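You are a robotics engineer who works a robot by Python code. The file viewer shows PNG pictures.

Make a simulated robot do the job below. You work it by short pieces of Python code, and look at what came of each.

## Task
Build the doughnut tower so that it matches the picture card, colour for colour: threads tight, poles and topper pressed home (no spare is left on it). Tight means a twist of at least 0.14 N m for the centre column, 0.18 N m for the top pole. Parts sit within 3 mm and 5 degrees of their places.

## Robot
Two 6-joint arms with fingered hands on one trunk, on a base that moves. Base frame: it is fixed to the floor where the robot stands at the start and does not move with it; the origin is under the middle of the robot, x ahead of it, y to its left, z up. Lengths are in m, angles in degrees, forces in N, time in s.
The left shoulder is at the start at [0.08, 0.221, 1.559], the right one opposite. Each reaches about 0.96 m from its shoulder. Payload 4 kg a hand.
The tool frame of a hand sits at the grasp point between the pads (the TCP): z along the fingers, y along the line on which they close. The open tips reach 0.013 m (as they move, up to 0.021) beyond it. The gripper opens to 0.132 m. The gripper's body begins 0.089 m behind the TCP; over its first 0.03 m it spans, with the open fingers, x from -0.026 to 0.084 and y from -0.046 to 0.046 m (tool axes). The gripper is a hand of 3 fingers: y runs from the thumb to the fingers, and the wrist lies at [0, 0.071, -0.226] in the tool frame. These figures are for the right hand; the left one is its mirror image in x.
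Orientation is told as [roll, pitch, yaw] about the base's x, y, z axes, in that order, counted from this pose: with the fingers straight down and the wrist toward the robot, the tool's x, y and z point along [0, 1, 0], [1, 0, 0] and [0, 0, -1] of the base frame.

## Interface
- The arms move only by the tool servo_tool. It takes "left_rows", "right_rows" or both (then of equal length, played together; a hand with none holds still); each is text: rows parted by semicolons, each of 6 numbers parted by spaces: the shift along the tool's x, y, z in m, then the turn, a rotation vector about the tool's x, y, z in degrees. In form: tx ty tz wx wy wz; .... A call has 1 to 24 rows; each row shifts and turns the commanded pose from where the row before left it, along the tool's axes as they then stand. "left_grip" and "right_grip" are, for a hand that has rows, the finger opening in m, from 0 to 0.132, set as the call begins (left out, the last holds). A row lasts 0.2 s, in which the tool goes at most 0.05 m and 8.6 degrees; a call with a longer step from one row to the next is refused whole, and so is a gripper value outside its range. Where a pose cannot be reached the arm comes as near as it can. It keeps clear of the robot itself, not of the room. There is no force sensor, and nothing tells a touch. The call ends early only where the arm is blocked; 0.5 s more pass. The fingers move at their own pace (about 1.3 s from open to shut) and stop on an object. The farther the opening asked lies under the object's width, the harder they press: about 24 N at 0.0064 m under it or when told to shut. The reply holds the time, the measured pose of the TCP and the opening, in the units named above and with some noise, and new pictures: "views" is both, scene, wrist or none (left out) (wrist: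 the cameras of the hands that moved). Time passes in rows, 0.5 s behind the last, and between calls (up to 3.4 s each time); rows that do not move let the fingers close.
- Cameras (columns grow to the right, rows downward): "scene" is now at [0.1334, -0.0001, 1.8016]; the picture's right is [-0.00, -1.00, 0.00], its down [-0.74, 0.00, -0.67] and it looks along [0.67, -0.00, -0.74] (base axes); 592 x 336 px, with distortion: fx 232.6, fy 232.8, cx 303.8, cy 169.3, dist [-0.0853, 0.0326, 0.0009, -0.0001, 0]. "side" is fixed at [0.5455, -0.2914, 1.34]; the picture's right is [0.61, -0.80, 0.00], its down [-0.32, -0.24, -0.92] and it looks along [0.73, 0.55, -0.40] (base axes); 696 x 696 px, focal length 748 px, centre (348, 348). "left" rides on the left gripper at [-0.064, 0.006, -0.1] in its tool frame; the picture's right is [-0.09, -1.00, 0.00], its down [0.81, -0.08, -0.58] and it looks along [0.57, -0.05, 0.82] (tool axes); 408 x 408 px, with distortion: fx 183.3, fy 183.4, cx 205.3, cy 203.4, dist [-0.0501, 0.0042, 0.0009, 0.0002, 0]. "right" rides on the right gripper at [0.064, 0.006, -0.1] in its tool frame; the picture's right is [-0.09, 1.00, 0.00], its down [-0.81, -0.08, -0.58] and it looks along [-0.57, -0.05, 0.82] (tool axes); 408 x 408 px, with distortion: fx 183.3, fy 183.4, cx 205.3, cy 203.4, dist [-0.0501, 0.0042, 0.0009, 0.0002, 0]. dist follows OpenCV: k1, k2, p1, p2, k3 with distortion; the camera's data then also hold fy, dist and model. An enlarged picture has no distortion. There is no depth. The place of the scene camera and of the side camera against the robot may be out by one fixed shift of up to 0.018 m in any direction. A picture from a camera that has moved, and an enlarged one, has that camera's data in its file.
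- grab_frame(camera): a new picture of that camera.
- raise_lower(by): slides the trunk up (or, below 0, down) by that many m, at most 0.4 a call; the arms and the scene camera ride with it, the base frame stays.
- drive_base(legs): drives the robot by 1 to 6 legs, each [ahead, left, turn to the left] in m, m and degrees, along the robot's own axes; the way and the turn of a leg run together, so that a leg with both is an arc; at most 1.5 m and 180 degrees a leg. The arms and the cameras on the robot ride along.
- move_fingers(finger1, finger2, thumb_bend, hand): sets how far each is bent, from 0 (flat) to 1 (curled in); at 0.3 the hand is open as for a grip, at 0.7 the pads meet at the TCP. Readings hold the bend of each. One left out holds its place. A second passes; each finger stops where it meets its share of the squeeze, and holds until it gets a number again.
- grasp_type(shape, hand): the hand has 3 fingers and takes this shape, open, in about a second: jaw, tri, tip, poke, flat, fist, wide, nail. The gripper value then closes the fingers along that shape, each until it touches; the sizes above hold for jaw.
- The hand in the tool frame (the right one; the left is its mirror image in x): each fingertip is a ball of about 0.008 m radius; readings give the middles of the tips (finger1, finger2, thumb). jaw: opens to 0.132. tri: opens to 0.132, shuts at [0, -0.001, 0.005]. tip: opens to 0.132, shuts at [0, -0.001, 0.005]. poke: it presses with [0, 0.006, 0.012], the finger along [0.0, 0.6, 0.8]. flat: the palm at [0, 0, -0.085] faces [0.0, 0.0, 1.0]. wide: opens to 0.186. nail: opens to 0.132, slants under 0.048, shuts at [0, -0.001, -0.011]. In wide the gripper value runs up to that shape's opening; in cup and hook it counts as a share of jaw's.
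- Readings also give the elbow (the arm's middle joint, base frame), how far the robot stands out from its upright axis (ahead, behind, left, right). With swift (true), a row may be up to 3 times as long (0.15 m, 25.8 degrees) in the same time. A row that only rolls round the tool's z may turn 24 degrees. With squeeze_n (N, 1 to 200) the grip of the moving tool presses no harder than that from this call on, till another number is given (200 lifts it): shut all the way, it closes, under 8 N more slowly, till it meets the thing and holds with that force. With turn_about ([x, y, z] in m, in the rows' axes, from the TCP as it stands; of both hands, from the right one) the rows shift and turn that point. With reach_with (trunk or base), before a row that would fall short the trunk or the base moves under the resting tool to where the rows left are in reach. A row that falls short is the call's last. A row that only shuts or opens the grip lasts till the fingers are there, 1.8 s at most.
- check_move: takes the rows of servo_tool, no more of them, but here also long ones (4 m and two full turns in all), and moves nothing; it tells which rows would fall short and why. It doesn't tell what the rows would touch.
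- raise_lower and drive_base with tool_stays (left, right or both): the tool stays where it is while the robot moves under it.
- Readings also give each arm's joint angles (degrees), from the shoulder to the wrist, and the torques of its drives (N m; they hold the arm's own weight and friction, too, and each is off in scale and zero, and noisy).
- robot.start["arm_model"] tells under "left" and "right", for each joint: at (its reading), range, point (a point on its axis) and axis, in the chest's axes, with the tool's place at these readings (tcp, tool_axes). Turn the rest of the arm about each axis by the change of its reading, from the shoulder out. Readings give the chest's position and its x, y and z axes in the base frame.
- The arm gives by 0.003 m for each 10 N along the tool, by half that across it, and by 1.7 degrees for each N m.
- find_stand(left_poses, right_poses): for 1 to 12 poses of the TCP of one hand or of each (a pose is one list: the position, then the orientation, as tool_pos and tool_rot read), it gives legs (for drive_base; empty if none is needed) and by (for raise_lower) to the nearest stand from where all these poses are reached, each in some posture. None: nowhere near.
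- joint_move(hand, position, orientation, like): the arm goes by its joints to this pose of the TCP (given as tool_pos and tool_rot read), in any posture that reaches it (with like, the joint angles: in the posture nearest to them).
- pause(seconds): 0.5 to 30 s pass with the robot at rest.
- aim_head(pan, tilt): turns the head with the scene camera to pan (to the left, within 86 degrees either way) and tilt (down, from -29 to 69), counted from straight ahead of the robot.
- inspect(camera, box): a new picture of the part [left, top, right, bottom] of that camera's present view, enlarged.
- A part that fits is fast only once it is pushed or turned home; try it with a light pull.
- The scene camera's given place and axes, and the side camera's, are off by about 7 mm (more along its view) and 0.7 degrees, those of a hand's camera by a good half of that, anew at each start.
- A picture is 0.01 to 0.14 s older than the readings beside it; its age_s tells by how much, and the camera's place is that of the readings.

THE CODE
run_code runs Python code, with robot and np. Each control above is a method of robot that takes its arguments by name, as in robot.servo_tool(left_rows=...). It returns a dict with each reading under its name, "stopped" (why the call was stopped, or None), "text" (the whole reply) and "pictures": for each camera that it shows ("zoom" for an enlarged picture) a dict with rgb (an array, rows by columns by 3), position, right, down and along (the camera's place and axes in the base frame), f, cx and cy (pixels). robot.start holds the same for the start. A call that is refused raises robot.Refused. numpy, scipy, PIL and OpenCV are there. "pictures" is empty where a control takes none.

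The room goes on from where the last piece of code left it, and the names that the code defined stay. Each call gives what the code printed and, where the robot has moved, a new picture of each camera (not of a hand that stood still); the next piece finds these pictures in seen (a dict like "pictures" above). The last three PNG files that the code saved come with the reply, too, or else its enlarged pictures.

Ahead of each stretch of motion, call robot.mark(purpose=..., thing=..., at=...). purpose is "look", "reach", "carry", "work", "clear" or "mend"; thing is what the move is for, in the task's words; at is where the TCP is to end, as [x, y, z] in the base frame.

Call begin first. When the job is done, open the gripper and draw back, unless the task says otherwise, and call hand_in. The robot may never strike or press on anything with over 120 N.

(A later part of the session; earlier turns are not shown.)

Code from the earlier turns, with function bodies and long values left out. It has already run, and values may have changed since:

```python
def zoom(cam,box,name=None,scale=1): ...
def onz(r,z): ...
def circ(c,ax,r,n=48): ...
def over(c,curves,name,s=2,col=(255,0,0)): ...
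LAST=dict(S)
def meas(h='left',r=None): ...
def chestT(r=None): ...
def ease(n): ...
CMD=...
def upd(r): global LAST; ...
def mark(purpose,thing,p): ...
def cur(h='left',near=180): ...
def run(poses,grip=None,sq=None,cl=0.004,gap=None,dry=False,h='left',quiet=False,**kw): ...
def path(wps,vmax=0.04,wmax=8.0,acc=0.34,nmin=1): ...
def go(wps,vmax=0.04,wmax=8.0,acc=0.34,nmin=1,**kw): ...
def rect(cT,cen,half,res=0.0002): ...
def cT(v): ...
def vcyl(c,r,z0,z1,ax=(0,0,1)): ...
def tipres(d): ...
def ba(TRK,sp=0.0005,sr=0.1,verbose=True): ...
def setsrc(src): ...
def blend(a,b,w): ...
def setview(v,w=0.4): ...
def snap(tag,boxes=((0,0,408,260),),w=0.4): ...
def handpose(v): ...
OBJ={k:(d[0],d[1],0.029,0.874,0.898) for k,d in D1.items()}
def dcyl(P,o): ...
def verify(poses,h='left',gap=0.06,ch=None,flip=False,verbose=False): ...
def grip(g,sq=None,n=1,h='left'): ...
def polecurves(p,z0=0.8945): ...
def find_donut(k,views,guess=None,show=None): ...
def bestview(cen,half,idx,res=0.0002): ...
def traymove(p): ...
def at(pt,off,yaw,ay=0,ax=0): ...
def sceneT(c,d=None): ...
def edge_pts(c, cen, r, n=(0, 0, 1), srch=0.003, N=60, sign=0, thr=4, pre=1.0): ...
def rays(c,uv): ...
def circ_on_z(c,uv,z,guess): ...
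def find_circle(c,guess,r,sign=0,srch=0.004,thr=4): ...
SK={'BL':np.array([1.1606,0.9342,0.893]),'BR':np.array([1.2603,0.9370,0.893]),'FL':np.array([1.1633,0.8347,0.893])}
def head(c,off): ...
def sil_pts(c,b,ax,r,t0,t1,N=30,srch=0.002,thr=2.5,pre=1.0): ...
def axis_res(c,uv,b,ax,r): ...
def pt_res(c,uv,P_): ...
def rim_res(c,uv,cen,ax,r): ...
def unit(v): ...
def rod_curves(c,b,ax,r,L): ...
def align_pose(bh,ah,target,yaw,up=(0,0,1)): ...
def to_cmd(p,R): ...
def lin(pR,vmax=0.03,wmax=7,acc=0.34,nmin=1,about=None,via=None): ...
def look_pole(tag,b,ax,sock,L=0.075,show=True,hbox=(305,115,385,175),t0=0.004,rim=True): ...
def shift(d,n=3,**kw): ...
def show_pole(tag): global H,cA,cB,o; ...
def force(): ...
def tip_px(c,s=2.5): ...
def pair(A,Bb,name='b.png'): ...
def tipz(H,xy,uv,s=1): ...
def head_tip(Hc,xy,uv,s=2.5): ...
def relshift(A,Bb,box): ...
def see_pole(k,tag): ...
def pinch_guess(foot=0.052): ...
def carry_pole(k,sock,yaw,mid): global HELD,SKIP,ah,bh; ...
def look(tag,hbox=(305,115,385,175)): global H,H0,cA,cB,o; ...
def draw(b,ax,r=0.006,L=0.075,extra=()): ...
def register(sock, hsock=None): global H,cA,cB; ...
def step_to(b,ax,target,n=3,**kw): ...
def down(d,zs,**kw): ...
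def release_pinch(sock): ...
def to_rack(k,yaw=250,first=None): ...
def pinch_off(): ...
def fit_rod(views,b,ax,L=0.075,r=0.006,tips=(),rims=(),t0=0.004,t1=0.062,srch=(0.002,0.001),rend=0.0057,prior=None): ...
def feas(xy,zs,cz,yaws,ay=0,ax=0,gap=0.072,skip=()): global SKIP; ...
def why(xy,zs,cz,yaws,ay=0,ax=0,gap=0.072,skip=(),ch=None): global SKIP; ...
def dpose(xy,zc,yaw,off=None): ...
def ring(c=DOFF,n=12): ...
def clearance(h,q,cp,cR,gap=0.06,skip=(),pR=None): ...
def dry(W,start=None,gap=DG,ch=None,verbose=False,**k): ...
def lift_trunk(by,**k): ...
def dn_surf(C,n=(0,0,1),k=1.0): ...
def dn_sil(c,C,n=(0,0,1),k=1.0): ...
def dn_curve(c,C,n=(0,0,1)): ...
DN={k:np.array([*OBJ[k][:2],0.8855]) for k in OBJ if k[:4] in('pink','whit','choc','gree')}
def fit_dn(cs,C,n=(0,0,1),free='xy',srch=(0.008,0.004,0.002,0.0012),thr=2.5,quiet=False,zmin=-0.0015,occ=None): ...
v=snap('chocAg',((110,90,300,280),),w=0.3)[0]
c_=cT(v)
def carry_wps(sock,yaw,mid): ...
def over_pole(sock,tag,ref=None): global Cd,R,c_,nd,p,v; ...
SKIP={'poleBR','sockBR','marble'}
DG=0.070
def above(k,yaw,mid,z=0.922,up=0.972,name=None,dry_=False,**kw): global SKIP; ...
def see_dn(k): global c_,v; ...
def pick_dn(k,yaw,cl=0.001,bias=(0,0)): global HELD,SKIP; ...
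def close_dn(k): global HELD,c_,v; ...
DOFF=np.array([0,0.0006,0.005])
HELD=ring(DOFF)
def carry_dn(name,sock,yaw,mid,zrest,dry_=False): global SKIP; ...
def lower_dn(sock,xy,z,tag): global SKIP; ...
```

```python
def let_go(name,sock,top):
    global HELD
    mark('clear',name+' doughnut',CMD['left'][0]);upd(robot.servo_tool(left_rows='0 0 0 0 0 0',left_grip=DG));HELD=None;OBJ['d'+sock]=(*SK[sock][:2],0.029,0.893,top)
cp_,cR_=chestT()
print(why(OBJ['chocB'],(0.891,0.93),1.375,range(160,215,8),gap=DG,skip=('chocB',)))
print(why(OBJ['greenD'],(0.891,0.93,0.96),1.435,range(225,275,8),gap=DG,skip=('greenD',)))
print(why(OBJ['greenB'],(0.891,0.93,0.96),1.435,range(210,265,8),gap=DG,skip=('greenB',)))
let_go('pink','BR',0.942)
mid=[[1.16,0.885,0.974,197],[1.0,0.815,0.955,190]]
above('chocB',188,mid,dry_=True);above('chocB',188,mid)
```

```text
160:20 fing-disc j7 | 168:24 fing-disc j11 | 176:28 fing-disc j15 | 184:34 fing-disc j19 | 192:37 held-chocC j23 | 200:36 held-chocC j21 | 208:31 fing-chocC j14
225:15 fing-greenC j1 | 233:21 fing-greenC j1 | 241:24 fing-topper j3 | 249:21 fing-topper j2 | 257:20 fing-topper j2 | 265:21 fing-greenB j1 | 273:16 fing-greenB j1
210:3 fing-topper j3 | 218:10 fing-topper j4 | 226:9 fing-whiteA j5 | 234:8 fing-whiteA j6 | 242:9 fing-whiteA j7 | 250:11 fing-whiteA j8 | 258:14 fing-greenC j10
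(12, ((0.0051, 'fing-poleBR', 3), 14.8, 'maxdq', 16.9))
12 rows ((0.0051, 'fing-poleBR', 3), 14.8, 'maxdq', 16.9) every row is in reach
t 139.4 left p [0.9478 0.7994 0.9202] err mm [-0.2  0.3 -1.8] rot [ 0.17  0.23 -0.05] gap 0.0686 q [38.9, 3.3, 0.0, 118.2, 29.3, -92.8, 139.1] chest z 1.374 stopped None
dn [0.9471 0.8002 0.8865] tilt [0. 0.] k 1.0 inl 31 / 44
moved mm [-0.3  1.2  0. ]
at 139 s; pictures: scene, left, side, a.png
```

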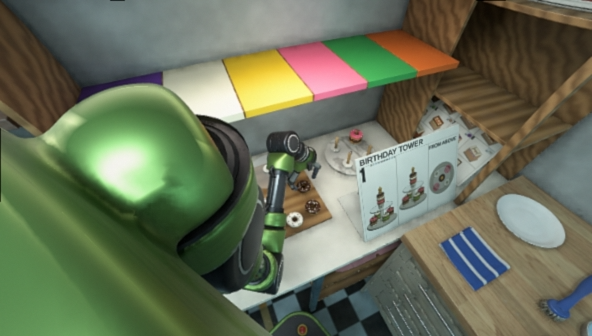

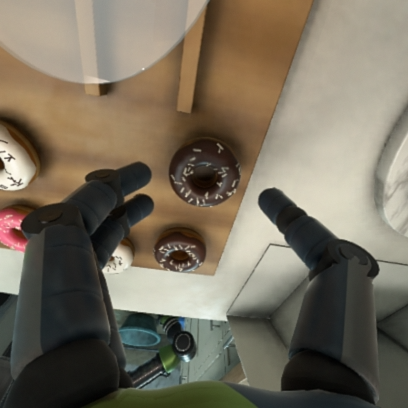

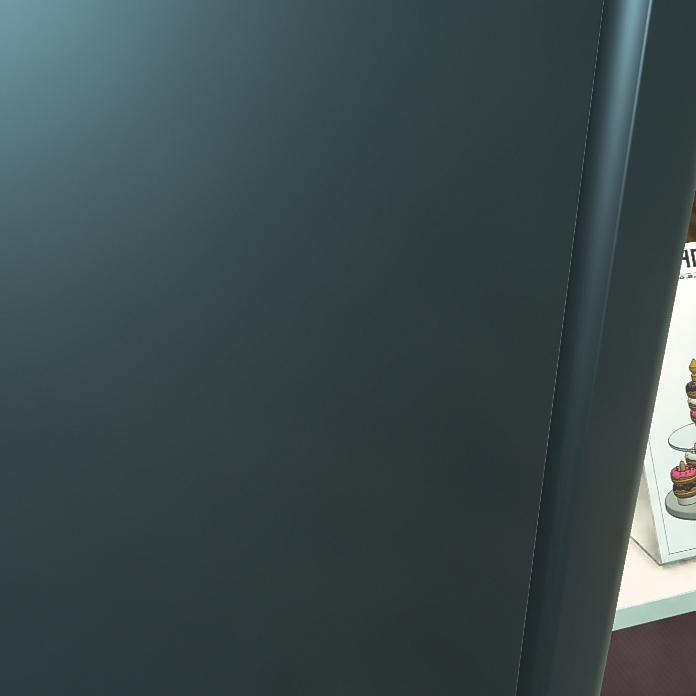

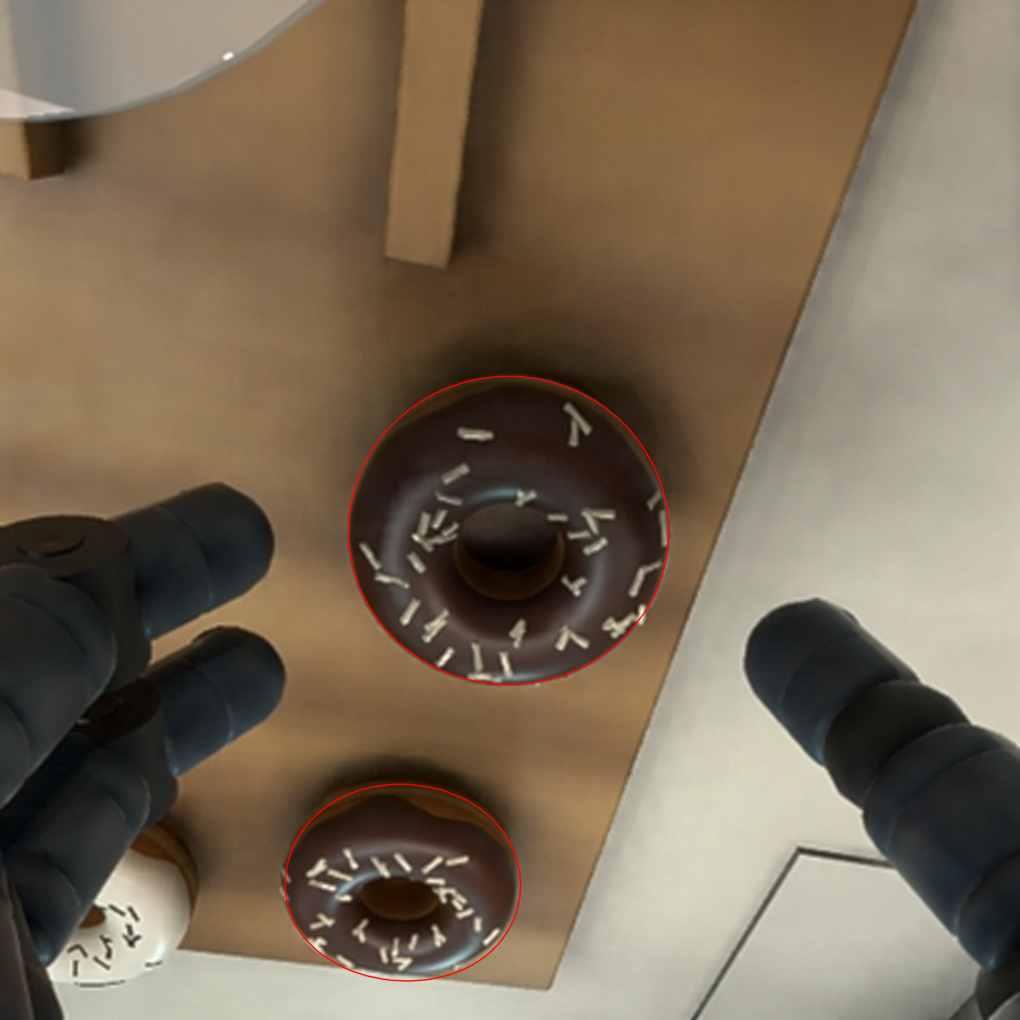

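```python
for k,ys in(('greenD',range(233,266,8)),('greenB',range(218,260,8)),('whiteB',range(150,240,12)),('pinkB',range(218,250,8)),('whiteA',range(200,260,10))):
    print(k,why(OBJ[k],(0.891,0.93,0.96),1.45,ys,gap=DG,skip=(k,)))
for k in('FR','BL','FL'): print(k,why(SK[k],(0.91,0.94,0.982),1.45,range(160,205,8),gap=DG,skip=('sock'+k,'marble')))
pick_dn('chocB',188);close_dn('chocB')
```

```text
greenD 233:21 fing-greenC j1 | 241:24 fing-topper j3 | 249:21 fing-topper j4 | 257:20 fing-topper j4 | 265:21 fing-greenB j3
greenB 218:10 fing-topper j4 | 226:9 fing-whiteA j5 | 234:8 fing-whiteA j6 | 242:9 fing-whiteA j7 | 250:11 fing-whiteA j8 | 258:14 fing-greenC j10
whiteB 150:14 fing-pinkB j-8 | 162:6 fing-pinkB j-1 | 174:1 fing-pinkB j6 | 186:1 fing-pinkB j13 | 198:3 fing-pinkB j20 | 210:0 fing-pinkB j18 | 222:2 fing-pinkB j16 | 234:2 fing-pinkD j12
pinkB 218:7 fing-whiteB j13 | 226:12 fing-whiteB j12 | 234:13 fing-knob j12 | 242:9 fing-knob j11
whiteA 200:-2 fing-pinkA j7 | 210:4 fing-pinkA j13 | 220:7 fing-greenB j19 | 230:8 fing-greenB j21 | 240:7 fing-topper j22 | 250:0 fing-topper j20
FR 160:17 wrist-shelf j5 | 168:18 wrist-shelf j16 | 176:19 wrist-shelf j21 | 184:21 wrist-shelf j25 | 192:14 fore1-card j17 | 200:8 fore1-card j7
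BL 160:6 elbow-shelf j16 | 168:9 fing-dBR j23 | 176:7 fing-dBR j28 | 184:6 fing-dBR j32 | 192:8 fing-dBR j29 | 200:12 fing-dBR j20
FL 160:18 wrist-shelf j29 | 168:18 wrist-shelf j33 | 176:19 wrist-shelf j35 | 184:20 wrist-shelf j27 | 192:22 wrist-shelf j19 | 200:24 wrist-shelf j10
4 rows ((0.0067, 'fing-chocB', 4), 23.4, 'maxdq', 1.6) every row is in reach
t 140.6 left p [0.9476 0.7994 0.8905] err mm [-0.2 -0.7 -0. ] rot [ 0.16  0.32 -0.05] gap 0.0686 q [39.0, 1.4, 0.0, 114.8, 29.3, -88.3, 136.4] chest z 1.374 stopped None
t 142.0 left p [0.9474 0.8001 0.8904] err mm [-0.4  0.  -0.1] rot [ 0.17  0.23 -0.05] gap 0.0505 q [39.1, 1.5, 0.0, 114.8, 29.4, -88.3, 136.3] chest z 1.374 stopped None
tips [[-0.0118, 0.0334, 0.0053], [0.0116, 0.034, 0.0048], [0.0003, -0.0341, 0.0035]] [0.55, 0.54, 0.55]
close time 1.4000000000000057
at 142 s; pictures: scene, left, side, a.png
```

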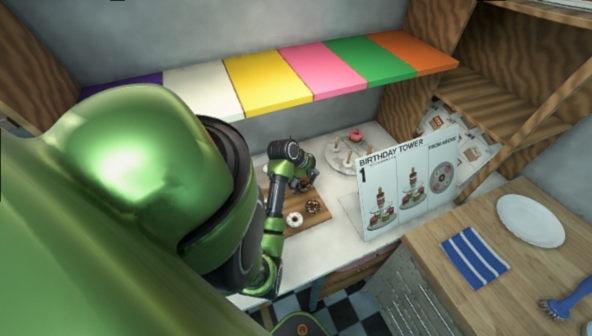

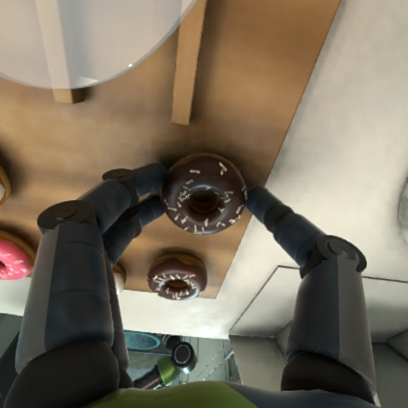

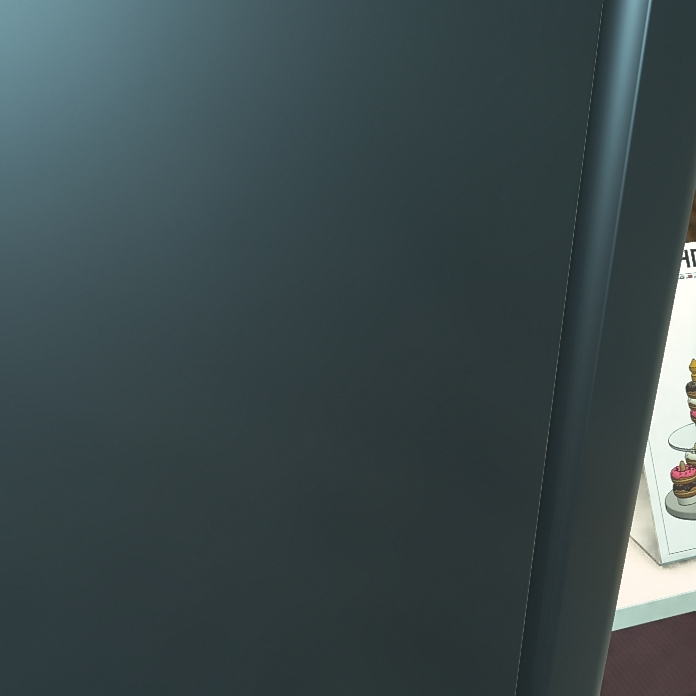

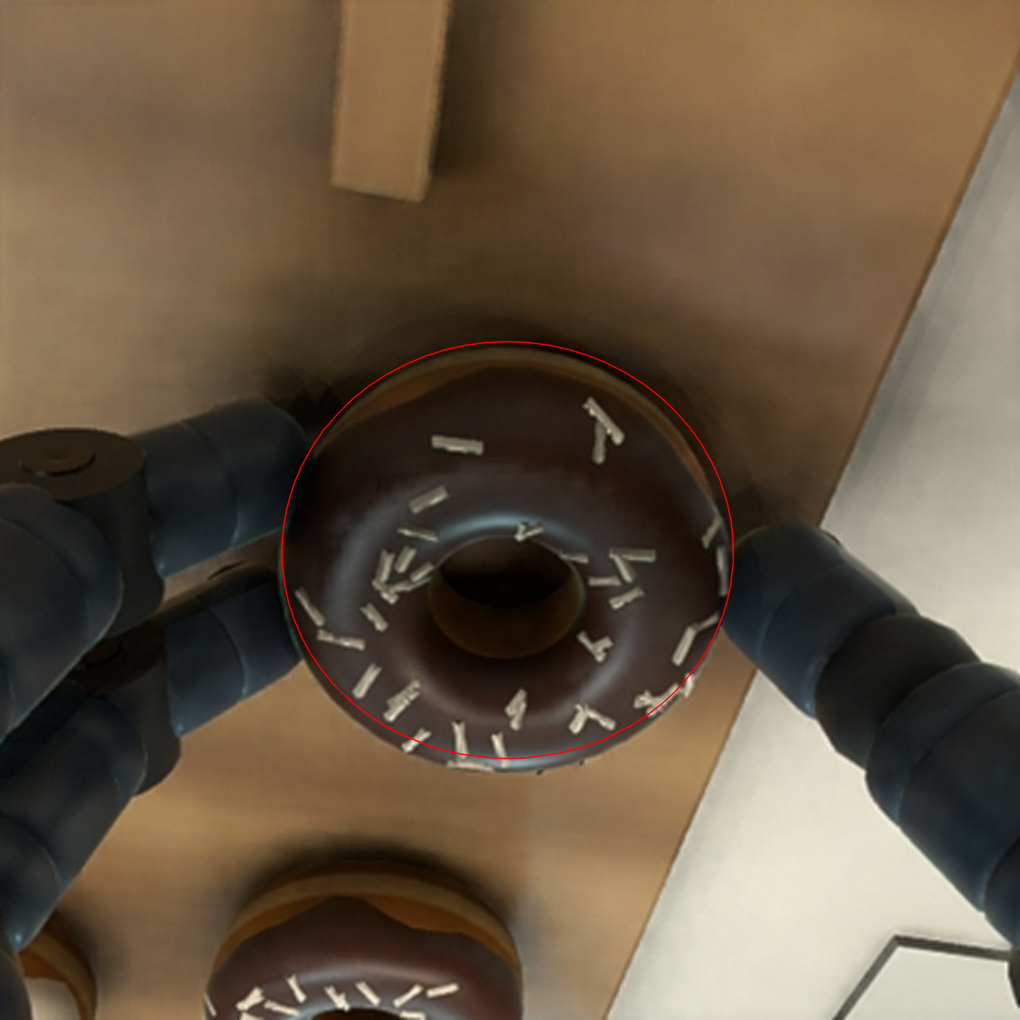

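```python
mark('carry','chocolate doughnut',dpose(SK['FL'],0.9055,180)[:3])
lift_trunk(0.076)
def thread_dn(sock,yaw,mid,off=DOFF,z=0.950,bias=(-0.001,0),first=True,dry_=False):
    global SKIP
    c=cur(near=200);h=dpose(SK[sock][:2]+np.array(bias),0.973,yaw,off);l=list(h);l[2]=z;h2=list(h);h2[2]=0.970
    W=([[c[0],c[1],0.915,c[3]]] if first else [])+mid+[[h[0]-0.003,h[1],0.980,yaw],h2,l]
    SKIP={'pole'+sock}
    PS=path(W);P_=np.array([p+R@off for p,R in PS]);d=np.linalg.norm(P_[:,:2]-SK[sock][:2],axis=1);print('near pole: r,z',[(round(a*1000,1),round(b_-0.0125-0.9555,4)) for a,b_ in zip(d,P_[:,2]) if a<0.06])
    if dry_: print(dry(W,gap=0.05));return
    run(PS,gap=0.05,cl=0.003);over_pole(sock,'thread'+sock)
thread_dn('FL',180,[[1.02,0.81,0.981,185],[1.12,0.828,0.983,181]],off=np.array([0.001,0.0006,0.004]),first=False,dry_=True)
```

```text
cmd shift mm [ 0.12 -0.32 -0.11] rot [-0.01  0.02  0.01] rms 0.89 tips [-0.3 -0.6  0.2  0.1  0.1 -0.5 -0.3 -0.1 -0.1]
t 143.6 left p [0.9477 0.8004 0.9658] err mm [-0.3  0.7 -0.6] rot [ 0.17  0.31 -0.06] gap 0.0483 q [39.0, 1.3, 0.0, 114.5, 29.4, -87.9, 136.2] chest z 1.451 stopped None
near pole: r,z [(np.float64(44.1), np.float64(0.011)), (np.float64(9.0), np.float64(0.0092)), (np.float64(1.0), np.float64(-0.01)), (np.float64(1.0), np.float64(-0.022))]
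(9, ((0.019, 'wrist-shelf', 6), 27.3, 'maxdq', 7.7))
at 144 s; pictures: scene, right, left, side
```

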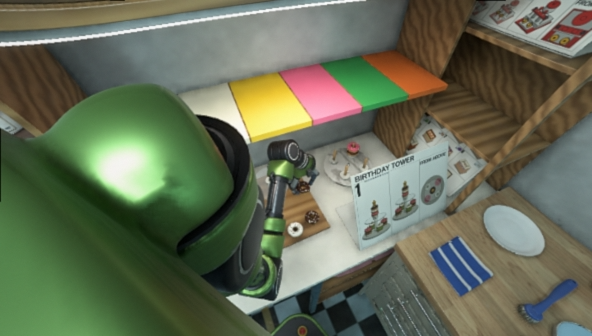

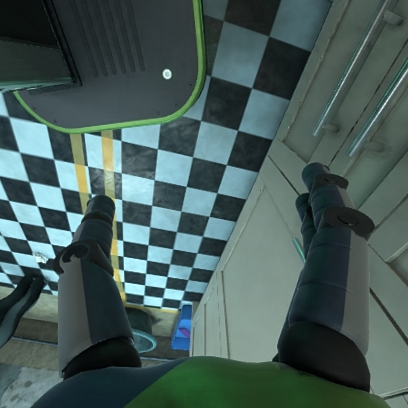

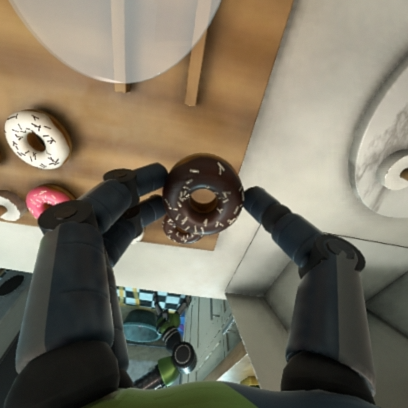

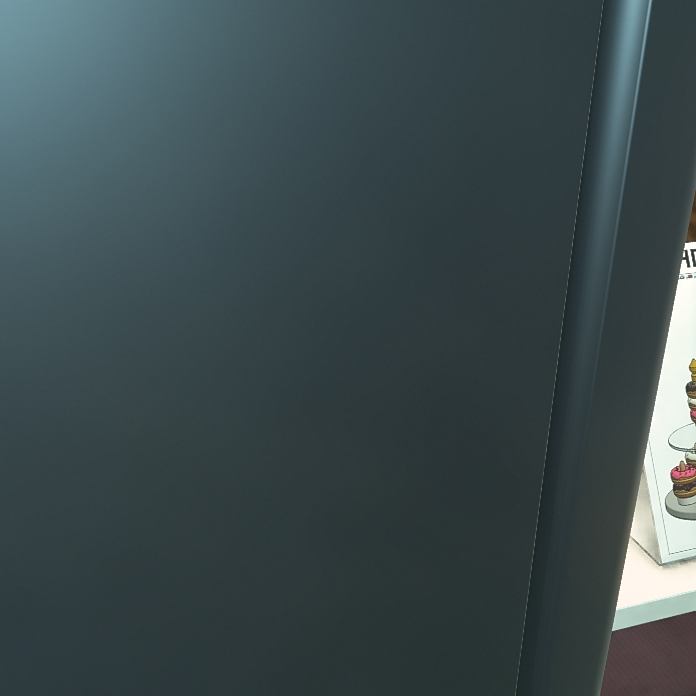

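```python
def thread_dn(sock,yaw,mid,off=DOFF,z=0.950,bias=(-0.001,0),first=True,dry_=False):
    global SKIP
    c=cur(near=200);h=dpose(SK[sock][:2]+np.array(bias),0.975,yaw,off)
    W=([[c[0],c[1],0.915,c[3]]] if first else [])+mid+[h];SKIP=set()
    PS=path(W);v_=verify(PS,gap=0.05);p,R=PS[-1];dz=p[2]-z
    print(len(PS),v_);assert v_[0][0]>0.003
    PS+= [(p-[0,0,d],R) for d in(0.002,0.008,0.008+(dz-0.008)*0.6,dz)];SKIP={'pole'+sock}
    if dry_: return
    run(PS,gap=0.05,cl=0.003);over_pole(sock,'thread'+sock)
thread_dn('FL',180,[[1.02,0.81,0.981,185],[1.12,0.828,0.983,181]],off=np.array([0.001,0.0006,0.004]),first=False)
```

```text
8 ((0.0089, 'held-poleFL', 7), 27.3, 'maxdq', 7.1)
12 rows ((0.019, 'wrist-shelf', 6), 27.3, 'maxdq', 7.1) every row is in reach
t 146.6 left p [1.1638 0.8361 0.9498] err mm [ 0.9  0.4 -0.2] rot [-0.1   0.1   0.05] gap 0.0469 q [22.3, 27.0, 0.0, 76.5, 26.4, -73.0, 137.8] chest z 1.453 stopped None
dn [1.1614 0.8338 0.9448] tilt [0.1 0.1] k 1.0 inl 16 / 33
in hand [0.0022 0.0024 0.005 ] gap 0.0469
BL [ 0.9 -0.5] 0.0217 26.0
BR [-1. -1.] 0.0226 13.0
FL [ 0.6 -0.9] 0.0219 21.0
FR [ 1.6 -0.9] 0.0218 25.0
dn - pole [-1.9 -0.9 51.8]
at 147 s; pictures: scene, left, side, a.png
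```

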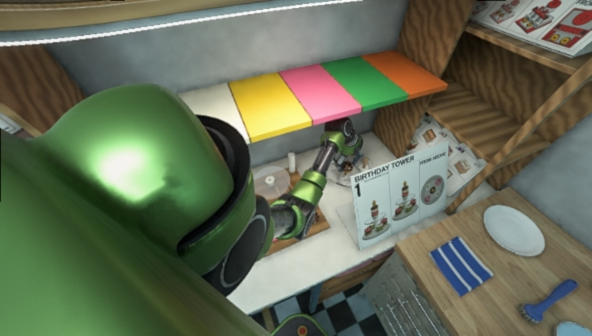

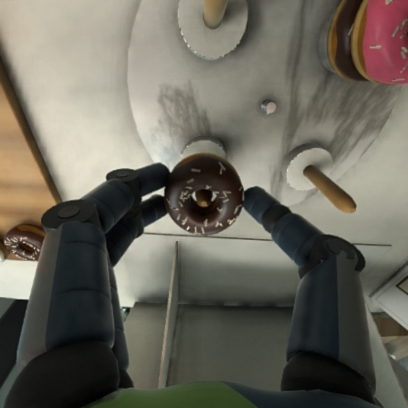

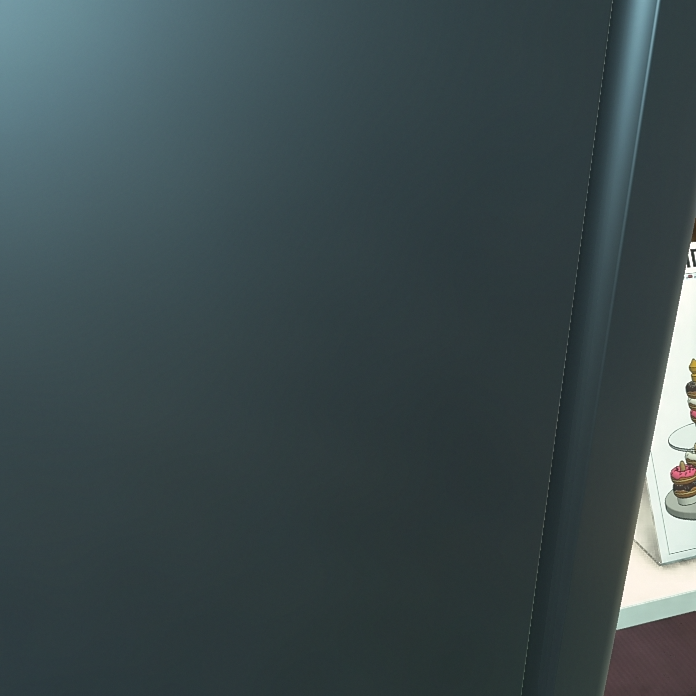

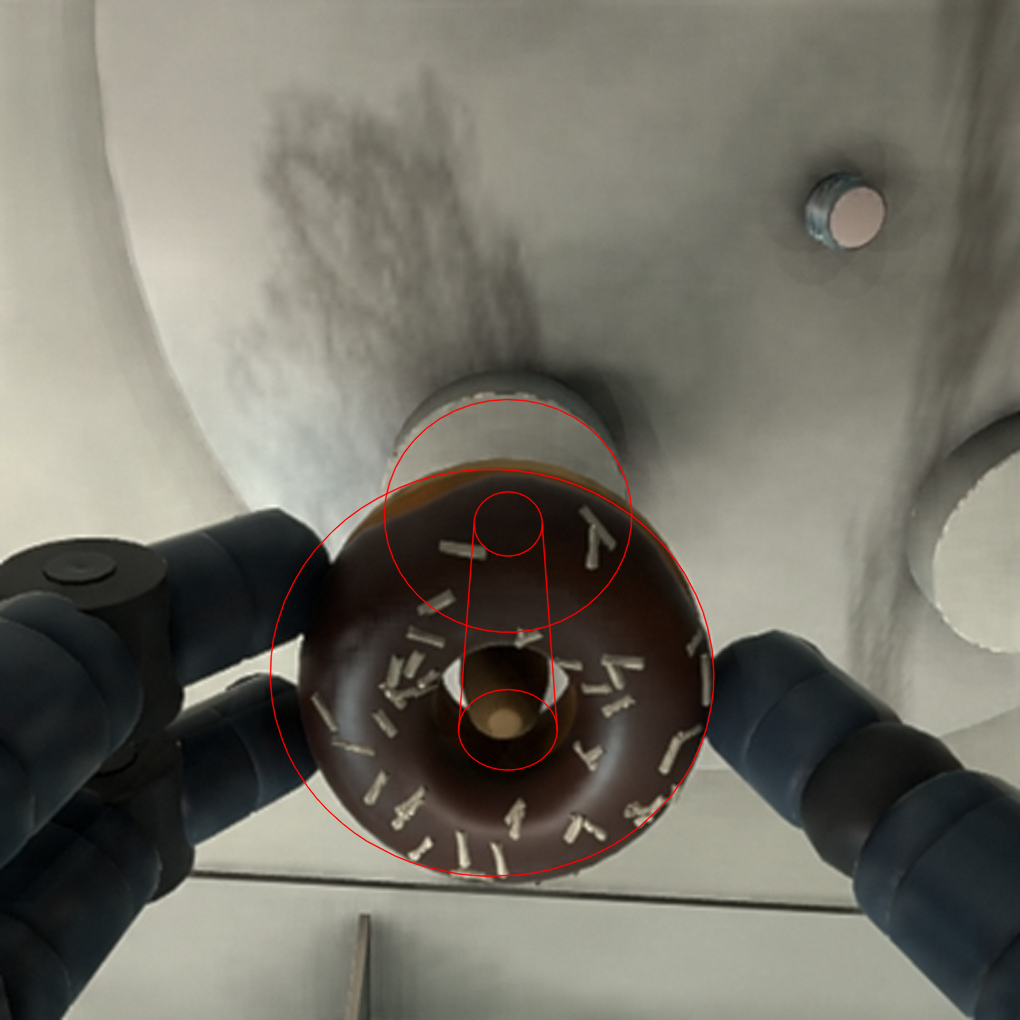

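```python
def set_dn(sock,d,z):
    global SKIP
    SKIP={'pole'+sock,'sock'+sock,'marble','d'+sock};p,R=CMD['left'];dz=p[2]-z;n=max(2,int(np.ceil(dz/0.012)));e=ease(n) if n>2 else (0.6,1)
    run([(p+[d[0]*min(1,2*t),d[1]*min(1,2*t),-dz*t],R) for t in e],gap=0.05)
def above(k,yaw,mid,z=0.922,up=0.977,dry_=False,**kw):
    global SKIP
    SKIP=set();c=cur(near=200);g=dpose(DN[k],0.886,yaw)
    W=[[c[0],c[1],up-0.014,c[3]],[c[0]-0.006,c[1]-0.003,up,c[3]]]+mid+[[g[0],g[1],z,yaw]]
    if dry_: print(dry(W,gap=DG));return
    mark('reach',{'pink':'pink','choc':'chocolate','whit':'white','gree':'green'}[k[:4]]+' doughnut',g[:3]);go(W,cl=0.003,gap=DG,**kw);see_dn(k)
def released(sock,zc,name='b.png'):
    v=snap('rel'+sock,((120,90,290,260),),w=0)[0];c=cT(v);p,R=v['pose']
    C,_=fit_dn(c,[*SK[sock][:2],zc],srch=(0.003,0.002,0.0012));over(c,[dn_curve(c,C),circ([*SK[sock][:2],0.9555],(0,0,1),0.002)],name,2.5);print('rel',((C-SK[sock])*1000).round(1))
set_dn('FL',(0,0.0007),0.9097);let_go('chocolate','FL',0.918);released('FL',0.9055)
mid=[[1.08,0.825,0.977,187],[0.90,0.81,0.965,205],[0.75,0.785,0.955,224]]
above('pinkB',229,mid,dry_=True)
```

```text
4 rows ((0.0316, 'fing-poleFR', 4), 34.9, 'maxdq', 2.4) every row is in reach
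t 147.8 left p [1.1618 0.8353 0.9108] err mm [-1.1 -1.1  1.1] rot [-0.1   0.1   0.05] gap 0.0469 q [22.4, 26.3, 0.0, 70.8, 27.5, -67.4, 134.7] chest z 1.453 stopped None
dn [1.1612 0.8332 0.9055] tilt [0. 0.] k 1.0 inl 37 / 40
rel [-2.1 -1.5 12.5]
(16, ((0.0056, 'fing-dFL', 1), 17.6, 'maxdq', 8.1))
at 149 s; pictures: scene, left, side, b.png
```

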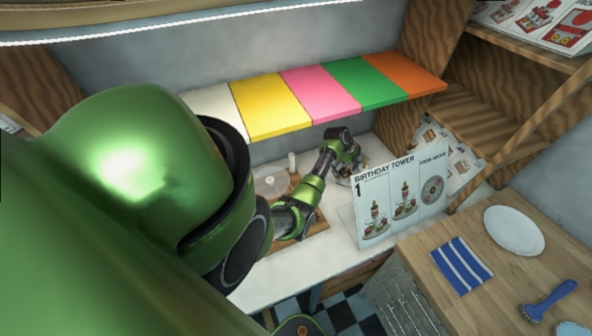

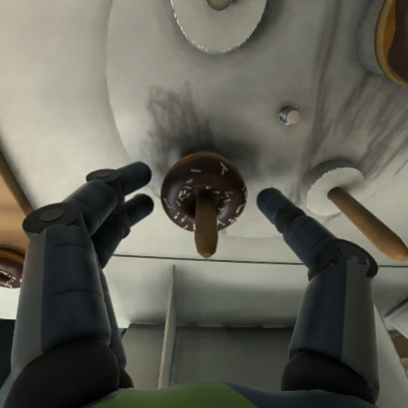

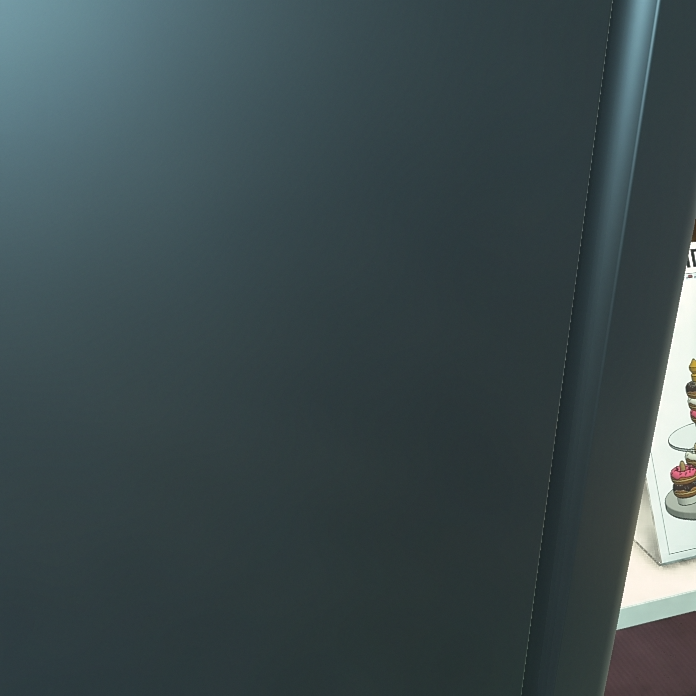

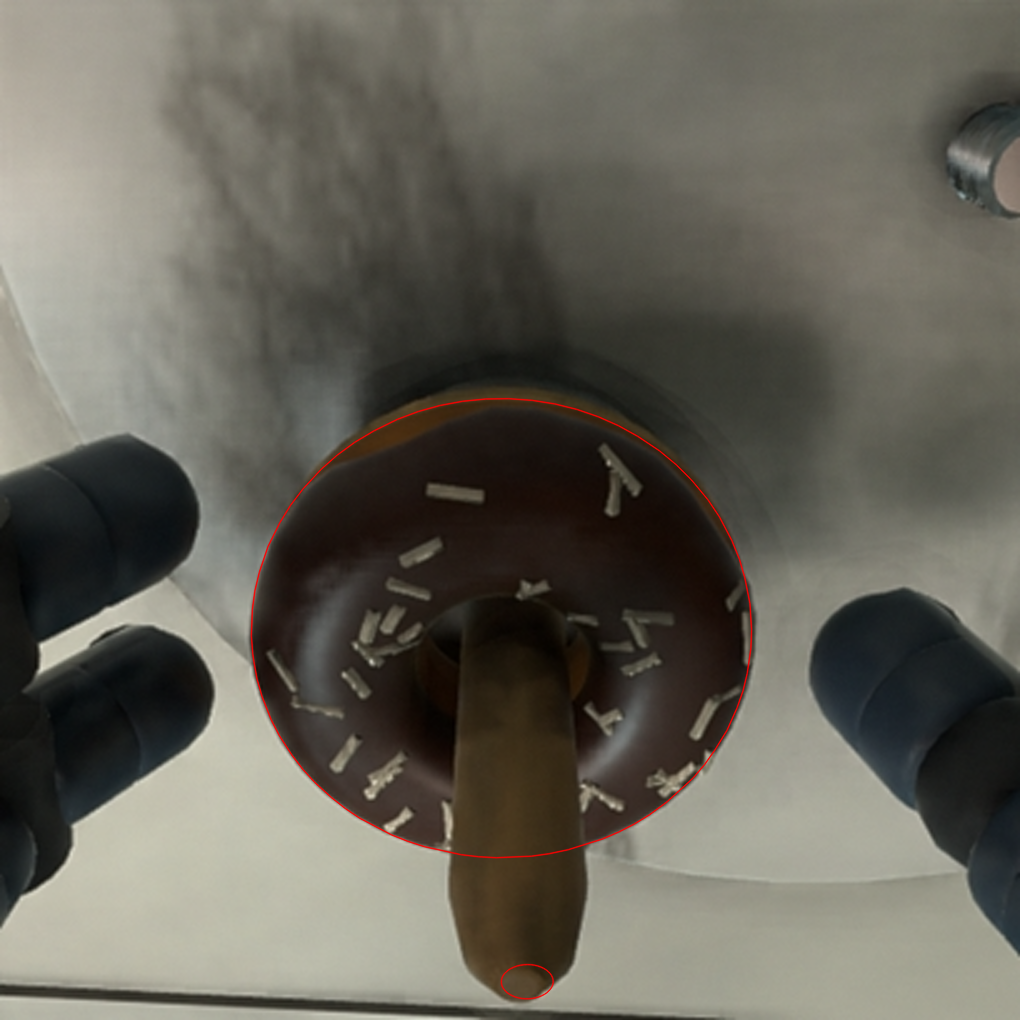

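```python
above('pinkB',229,mid)
vw=snap('pinkBw',((0,0,408,408),),w=0.2)[0];cw=cT(vw)
cv=[dn_curve(cw,DN[j]) for j in DN if j in OBJ and j!='pinkB' and (DN[j]-cw['position'])@cw['along']>0.06]
for k in('topper','toppole','knob'):
    u_,v_,r_,z0,z1=OBJ[k];cv+=[circ([u_,v_,z0],(0,0,1),r_),circ([u_,v_,z1],(0,0,1),r_ if k=='knob' else 0.003)]
over(cw,cv,'b.png',2.5)
```

```text
16 rows ((0.0056, 'fing-dFL', 1), 17.6, 'maxdq', 8.1) every row is in reach
t 153.2 left p [0.7008 0.7544 0.9231] err mm [-1.1 -0.5  1.1] rot [-0.21 -0.09  0.05] gap 0.0696 q [77.8, -22.9, 0.0, 128.9, 29.1, -78.3, 133.4] chest z 1.452 stopped None
dn [0.7015 0.7561 0.8865] tilt [0. 0.] k 1.0 inl 39 / 46
moved mm [-0.   1.7  0. ]
at 153 s; pictures: scene, left, side, a.png, b.png
```

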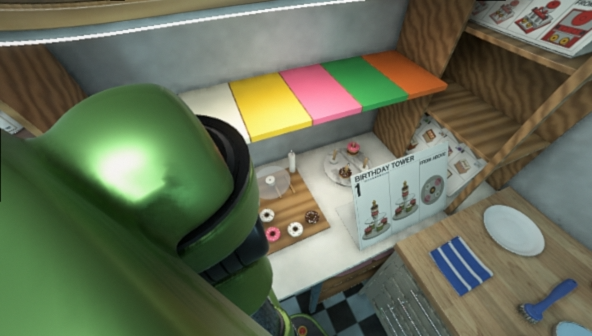

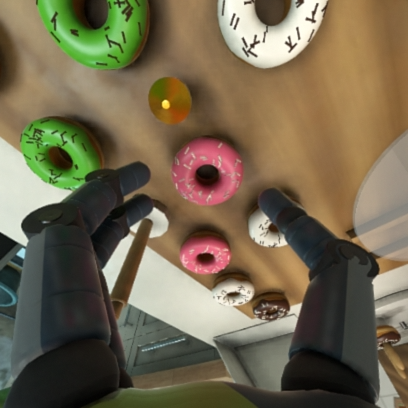

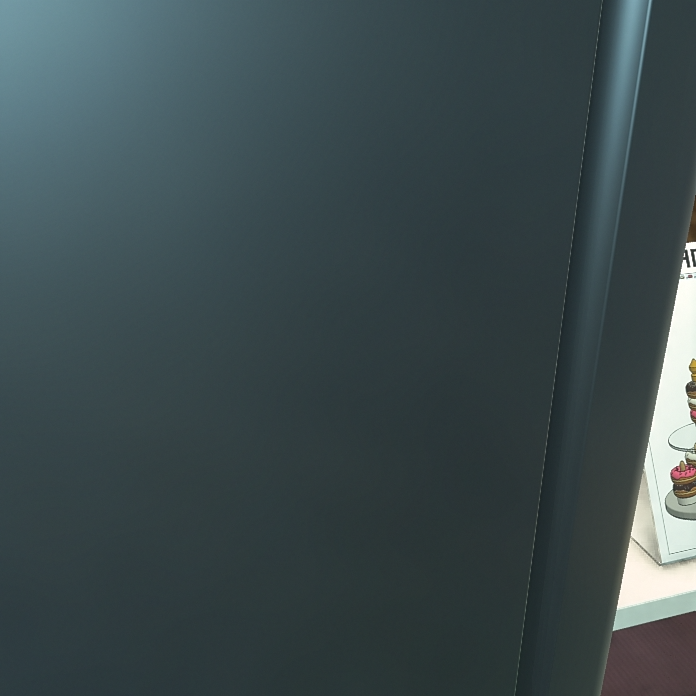

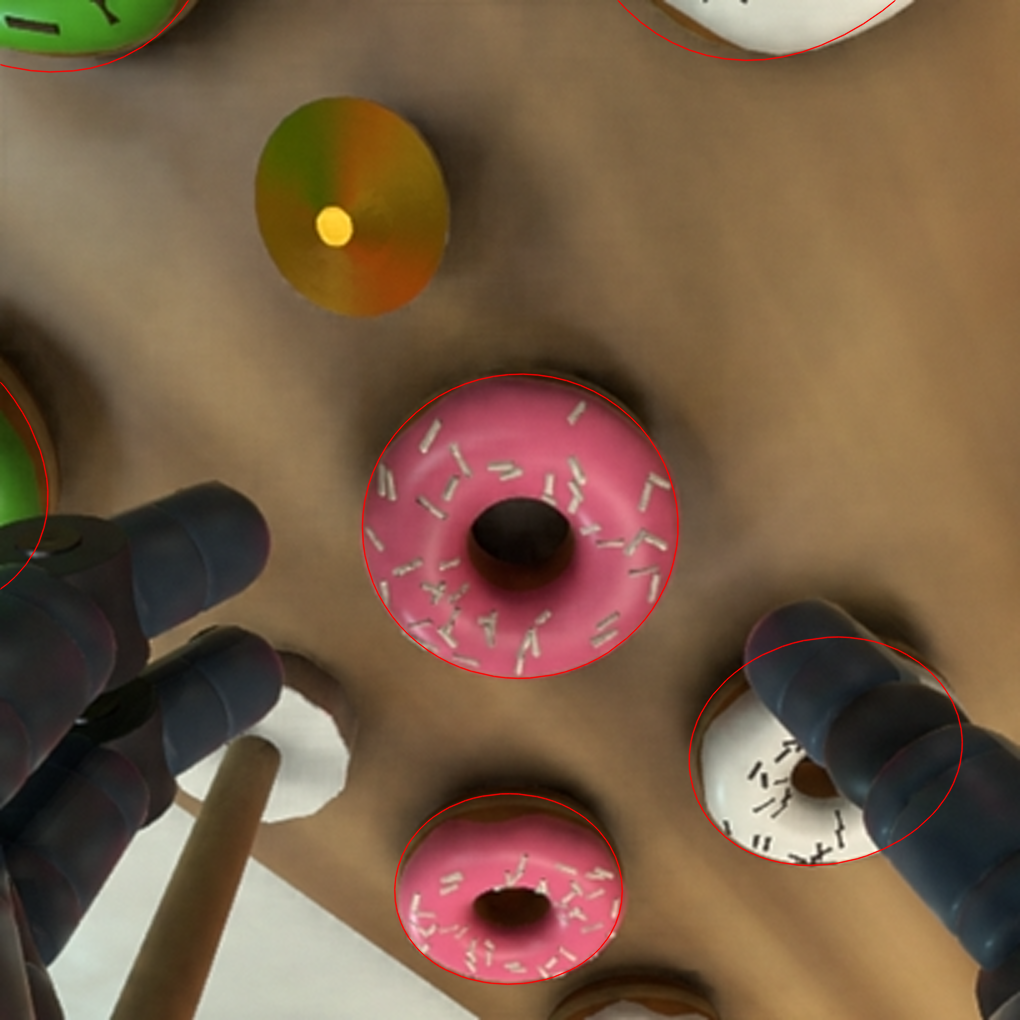

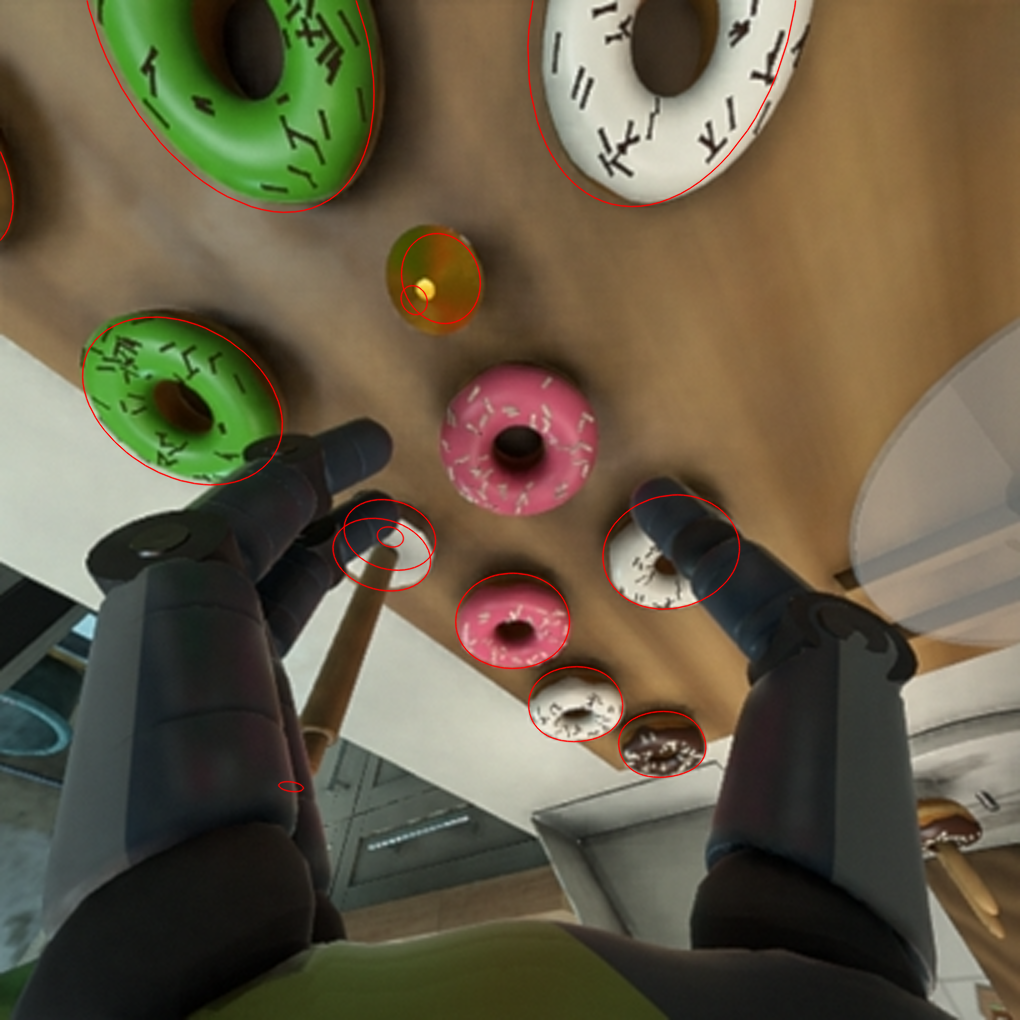

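```python
print(find_circle(c_,[*OBJ['topper'][:2],0.9025],0.0123,0,0.004),onz(c_,np.array([335,226])/2.5,0.916))
vz=snap('knob',((120,185,190,255),),w=0.2)[0];cz_=cT(vz);print(find_circle(cz_,[*OBJ['knob'][:2],0.887],0.0205,-1,0.003))
for k in('greenD','greenB','whiteA','pinkD'):
    print(k,DN[k].round(4),end=' ');C,_=fit_dn(cw,DN[k],srch=(0.004,0.002,0.0012));DN[k]=C;OBJ[k]=(*C[:2],0.029,0.874,0.899)
pick_dn('pinkB',229);close_dn('pinkB')
```

```text
Traceback (most recent call last):
  File "code130", line 2, in <module>
    print(find_circle(c_,[*OBJ['topper'][:2],0.9025],0.0123,0,0.004),onz(c_,np.array([335,226])/2.5,0.916))
                                                                     ~~~^^^^^^^^^^^^^^^^^^^^^^^^^^^^^^^^^^
TypeError: onz() takes 2 positional arguments but 3 were given
at 153 s; pictures: none, as the robot has not moved
```

```python
def onZ(c,uv,z):
    d=rays(c,np.array([uv],float))[0];return c['position']+d*(z-c['position'][2])/d[2]
print(find_circle(c_,[*OBJ['topper'][:2],0.9025],0.0123,0,0.004),onZ(c_,np.array([335,226])/2.5,0.916))
vz=snap('knob',((120,185,190,255),),w=0.2)[0];cz_=cT(vz);print(find_circle(cz_,[*OBJ['knob'][:2],0.887],0.0205,-1,0.003))
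for k in('greenD','greenB','whiteA','pinkD'):
    print(k,DN[k].round(4),end=' ');C,_=fit_dn(cw,DN[k],srch=(0.004,0.002,0.0012));DN[k]=C;OBJ[k]=(*C[:2],0.029,0.874,0.899)
pick_dn('pinkB',229);close_dn('pinkB')
```

```text
[ 0.6454  0.7695  0.9025  0.0125 42.    ] [0.6453 0.7696 0.916 ]
[ 0.7097  0.6791  0.887   0.0201 22.    ]
greenD [0.6235 0.6726 0.8865] dn [0.6225 0.6745 0.8865] tilt [0. 0.] k 1.0 inl 20 / 40
greenB [0.5856 0.7619 0.8865] dn [0.5854 0.7642 0.8865] tilt [0. 0.] k 1.0 inl 9 / 14
whiteA [0.6395 0.8383 0.8865] dn [0.6408 0.8415 0.8865] tilt [0. 0.] k 1.0 inl 11 / 16
pinkD [0.7796 0.6966 0.8865] dn [0.7807 0.6972 0.8865] tilt [0. 0.] k 1.0 inl 19 / 35
4 rows ((0.0063, 'fing-pinkB', 3), 19.4, 'maxdq', 1.7) every row is in reach
t 154.4 left p [0.7029 0.7562 0.892 ] err mm [ 0.3 -0.5  1.5] rot [-0.13 -0.15 -0.05] gap 0.0696 q [77.2, -23.2, 0.0, 123.8, 29.5, -73.2, 131.2] chest z 1.452 stopped None
t 155.8 left p [0.7024 0.757  0.8906] err mm [-0.2  0.2  0.1] rot [-0.21 -0.09  0.05] gap 0.0509 q [77.3, -23.1, 0.0, 123.6, 29.6, -73.2, 131.0] chest z 1.452 stopped None
tips [[-0.0112, 0.0342, 0.0054], [0.0123, 0.0347, 0.0048], [0.0, -0.0344, 0.0045]] [0.54, 0.55, 0.55]
close time 1.4000000000000057
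at 156 s; pictures: scene, left, side, a.png
```

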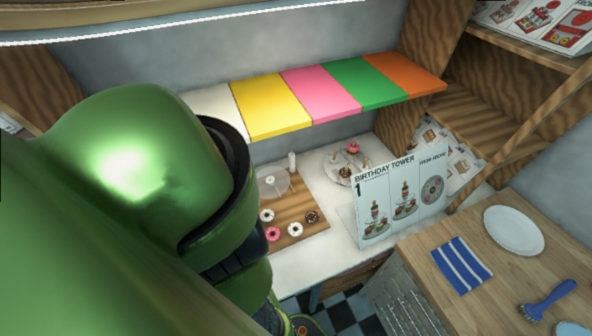

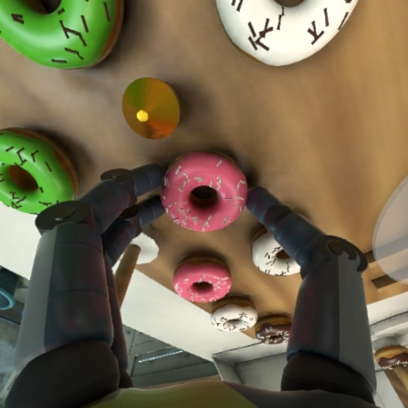

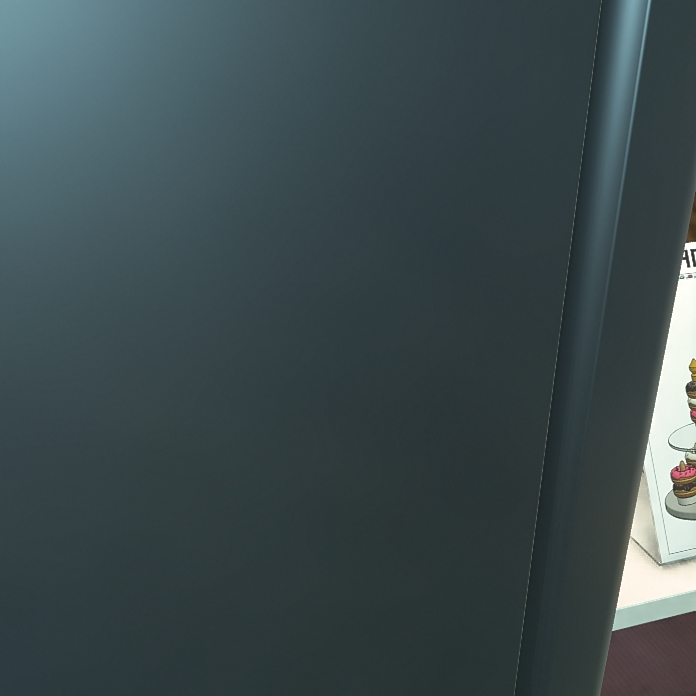

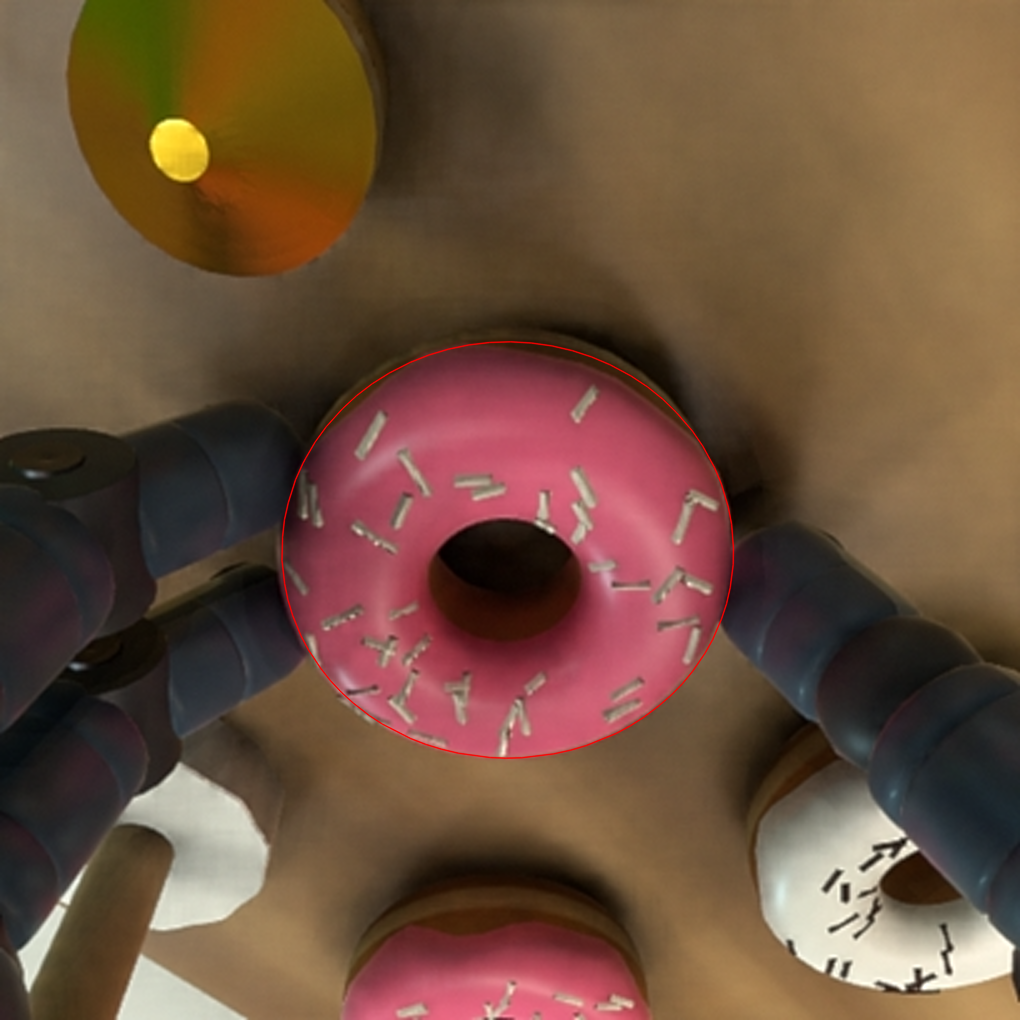

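```python
OBJ['topper']=(0.6454,0.7695,0.0125,0.874,0.917);OBJ['knob']=(0.7097,0.6791,0.021,0.874,0.888);OBJ['toppole']=(0.7097,0.6791,0.006,0.874,0.977)
mark('carry','pink doughnut',dpose(SK['FL'],0.929,180)[:3])
thread_dn('FL',180,[[0.735,0.775,0.95,225],[0.90,0.81,0.975,205],[1.11,0.83,0.983,184]],off=np.array([0,0.0006,0.005]),bias=(-0.0003,0.0003))
```

```text
15 ((0.0095, 'held-poleFL', 14), 17.2, 'maxdq', 7.4)
19 rows ((0.0155, 'held-dFL', 19), 17.2, 'maxdq', 7.4) every row is in reach
t 160.9 left p [1.1636 0.8334 0.9507] err mm [ 0.  -1.6  0.7] rot [ 0.1   0.1  -0.15] gap 0.0475 q [22.2, 26.6, 0.0, 77.0, 26.3, -73.1, 137.8] chest z 1.452 stopped None
dn [1.163  0.8348 0.9457] tilt [ 0.1 -0.1] k 1.0 inl 19 / 31
in hand [-0.0014  0.0006  0.005 ] gap 0.0475
BL [0.2 0.7] 0.0218 26.0
BR [-1.6  1. ] 0.022 13.0
FL [-0.6  0.3] 0.0222 14.0
FR [0.6 0.9] 0.0219 29.0
dn - pole [-0.3  0.1 52.7]
at 161 s; pictures: scene, left, side, a.png
```

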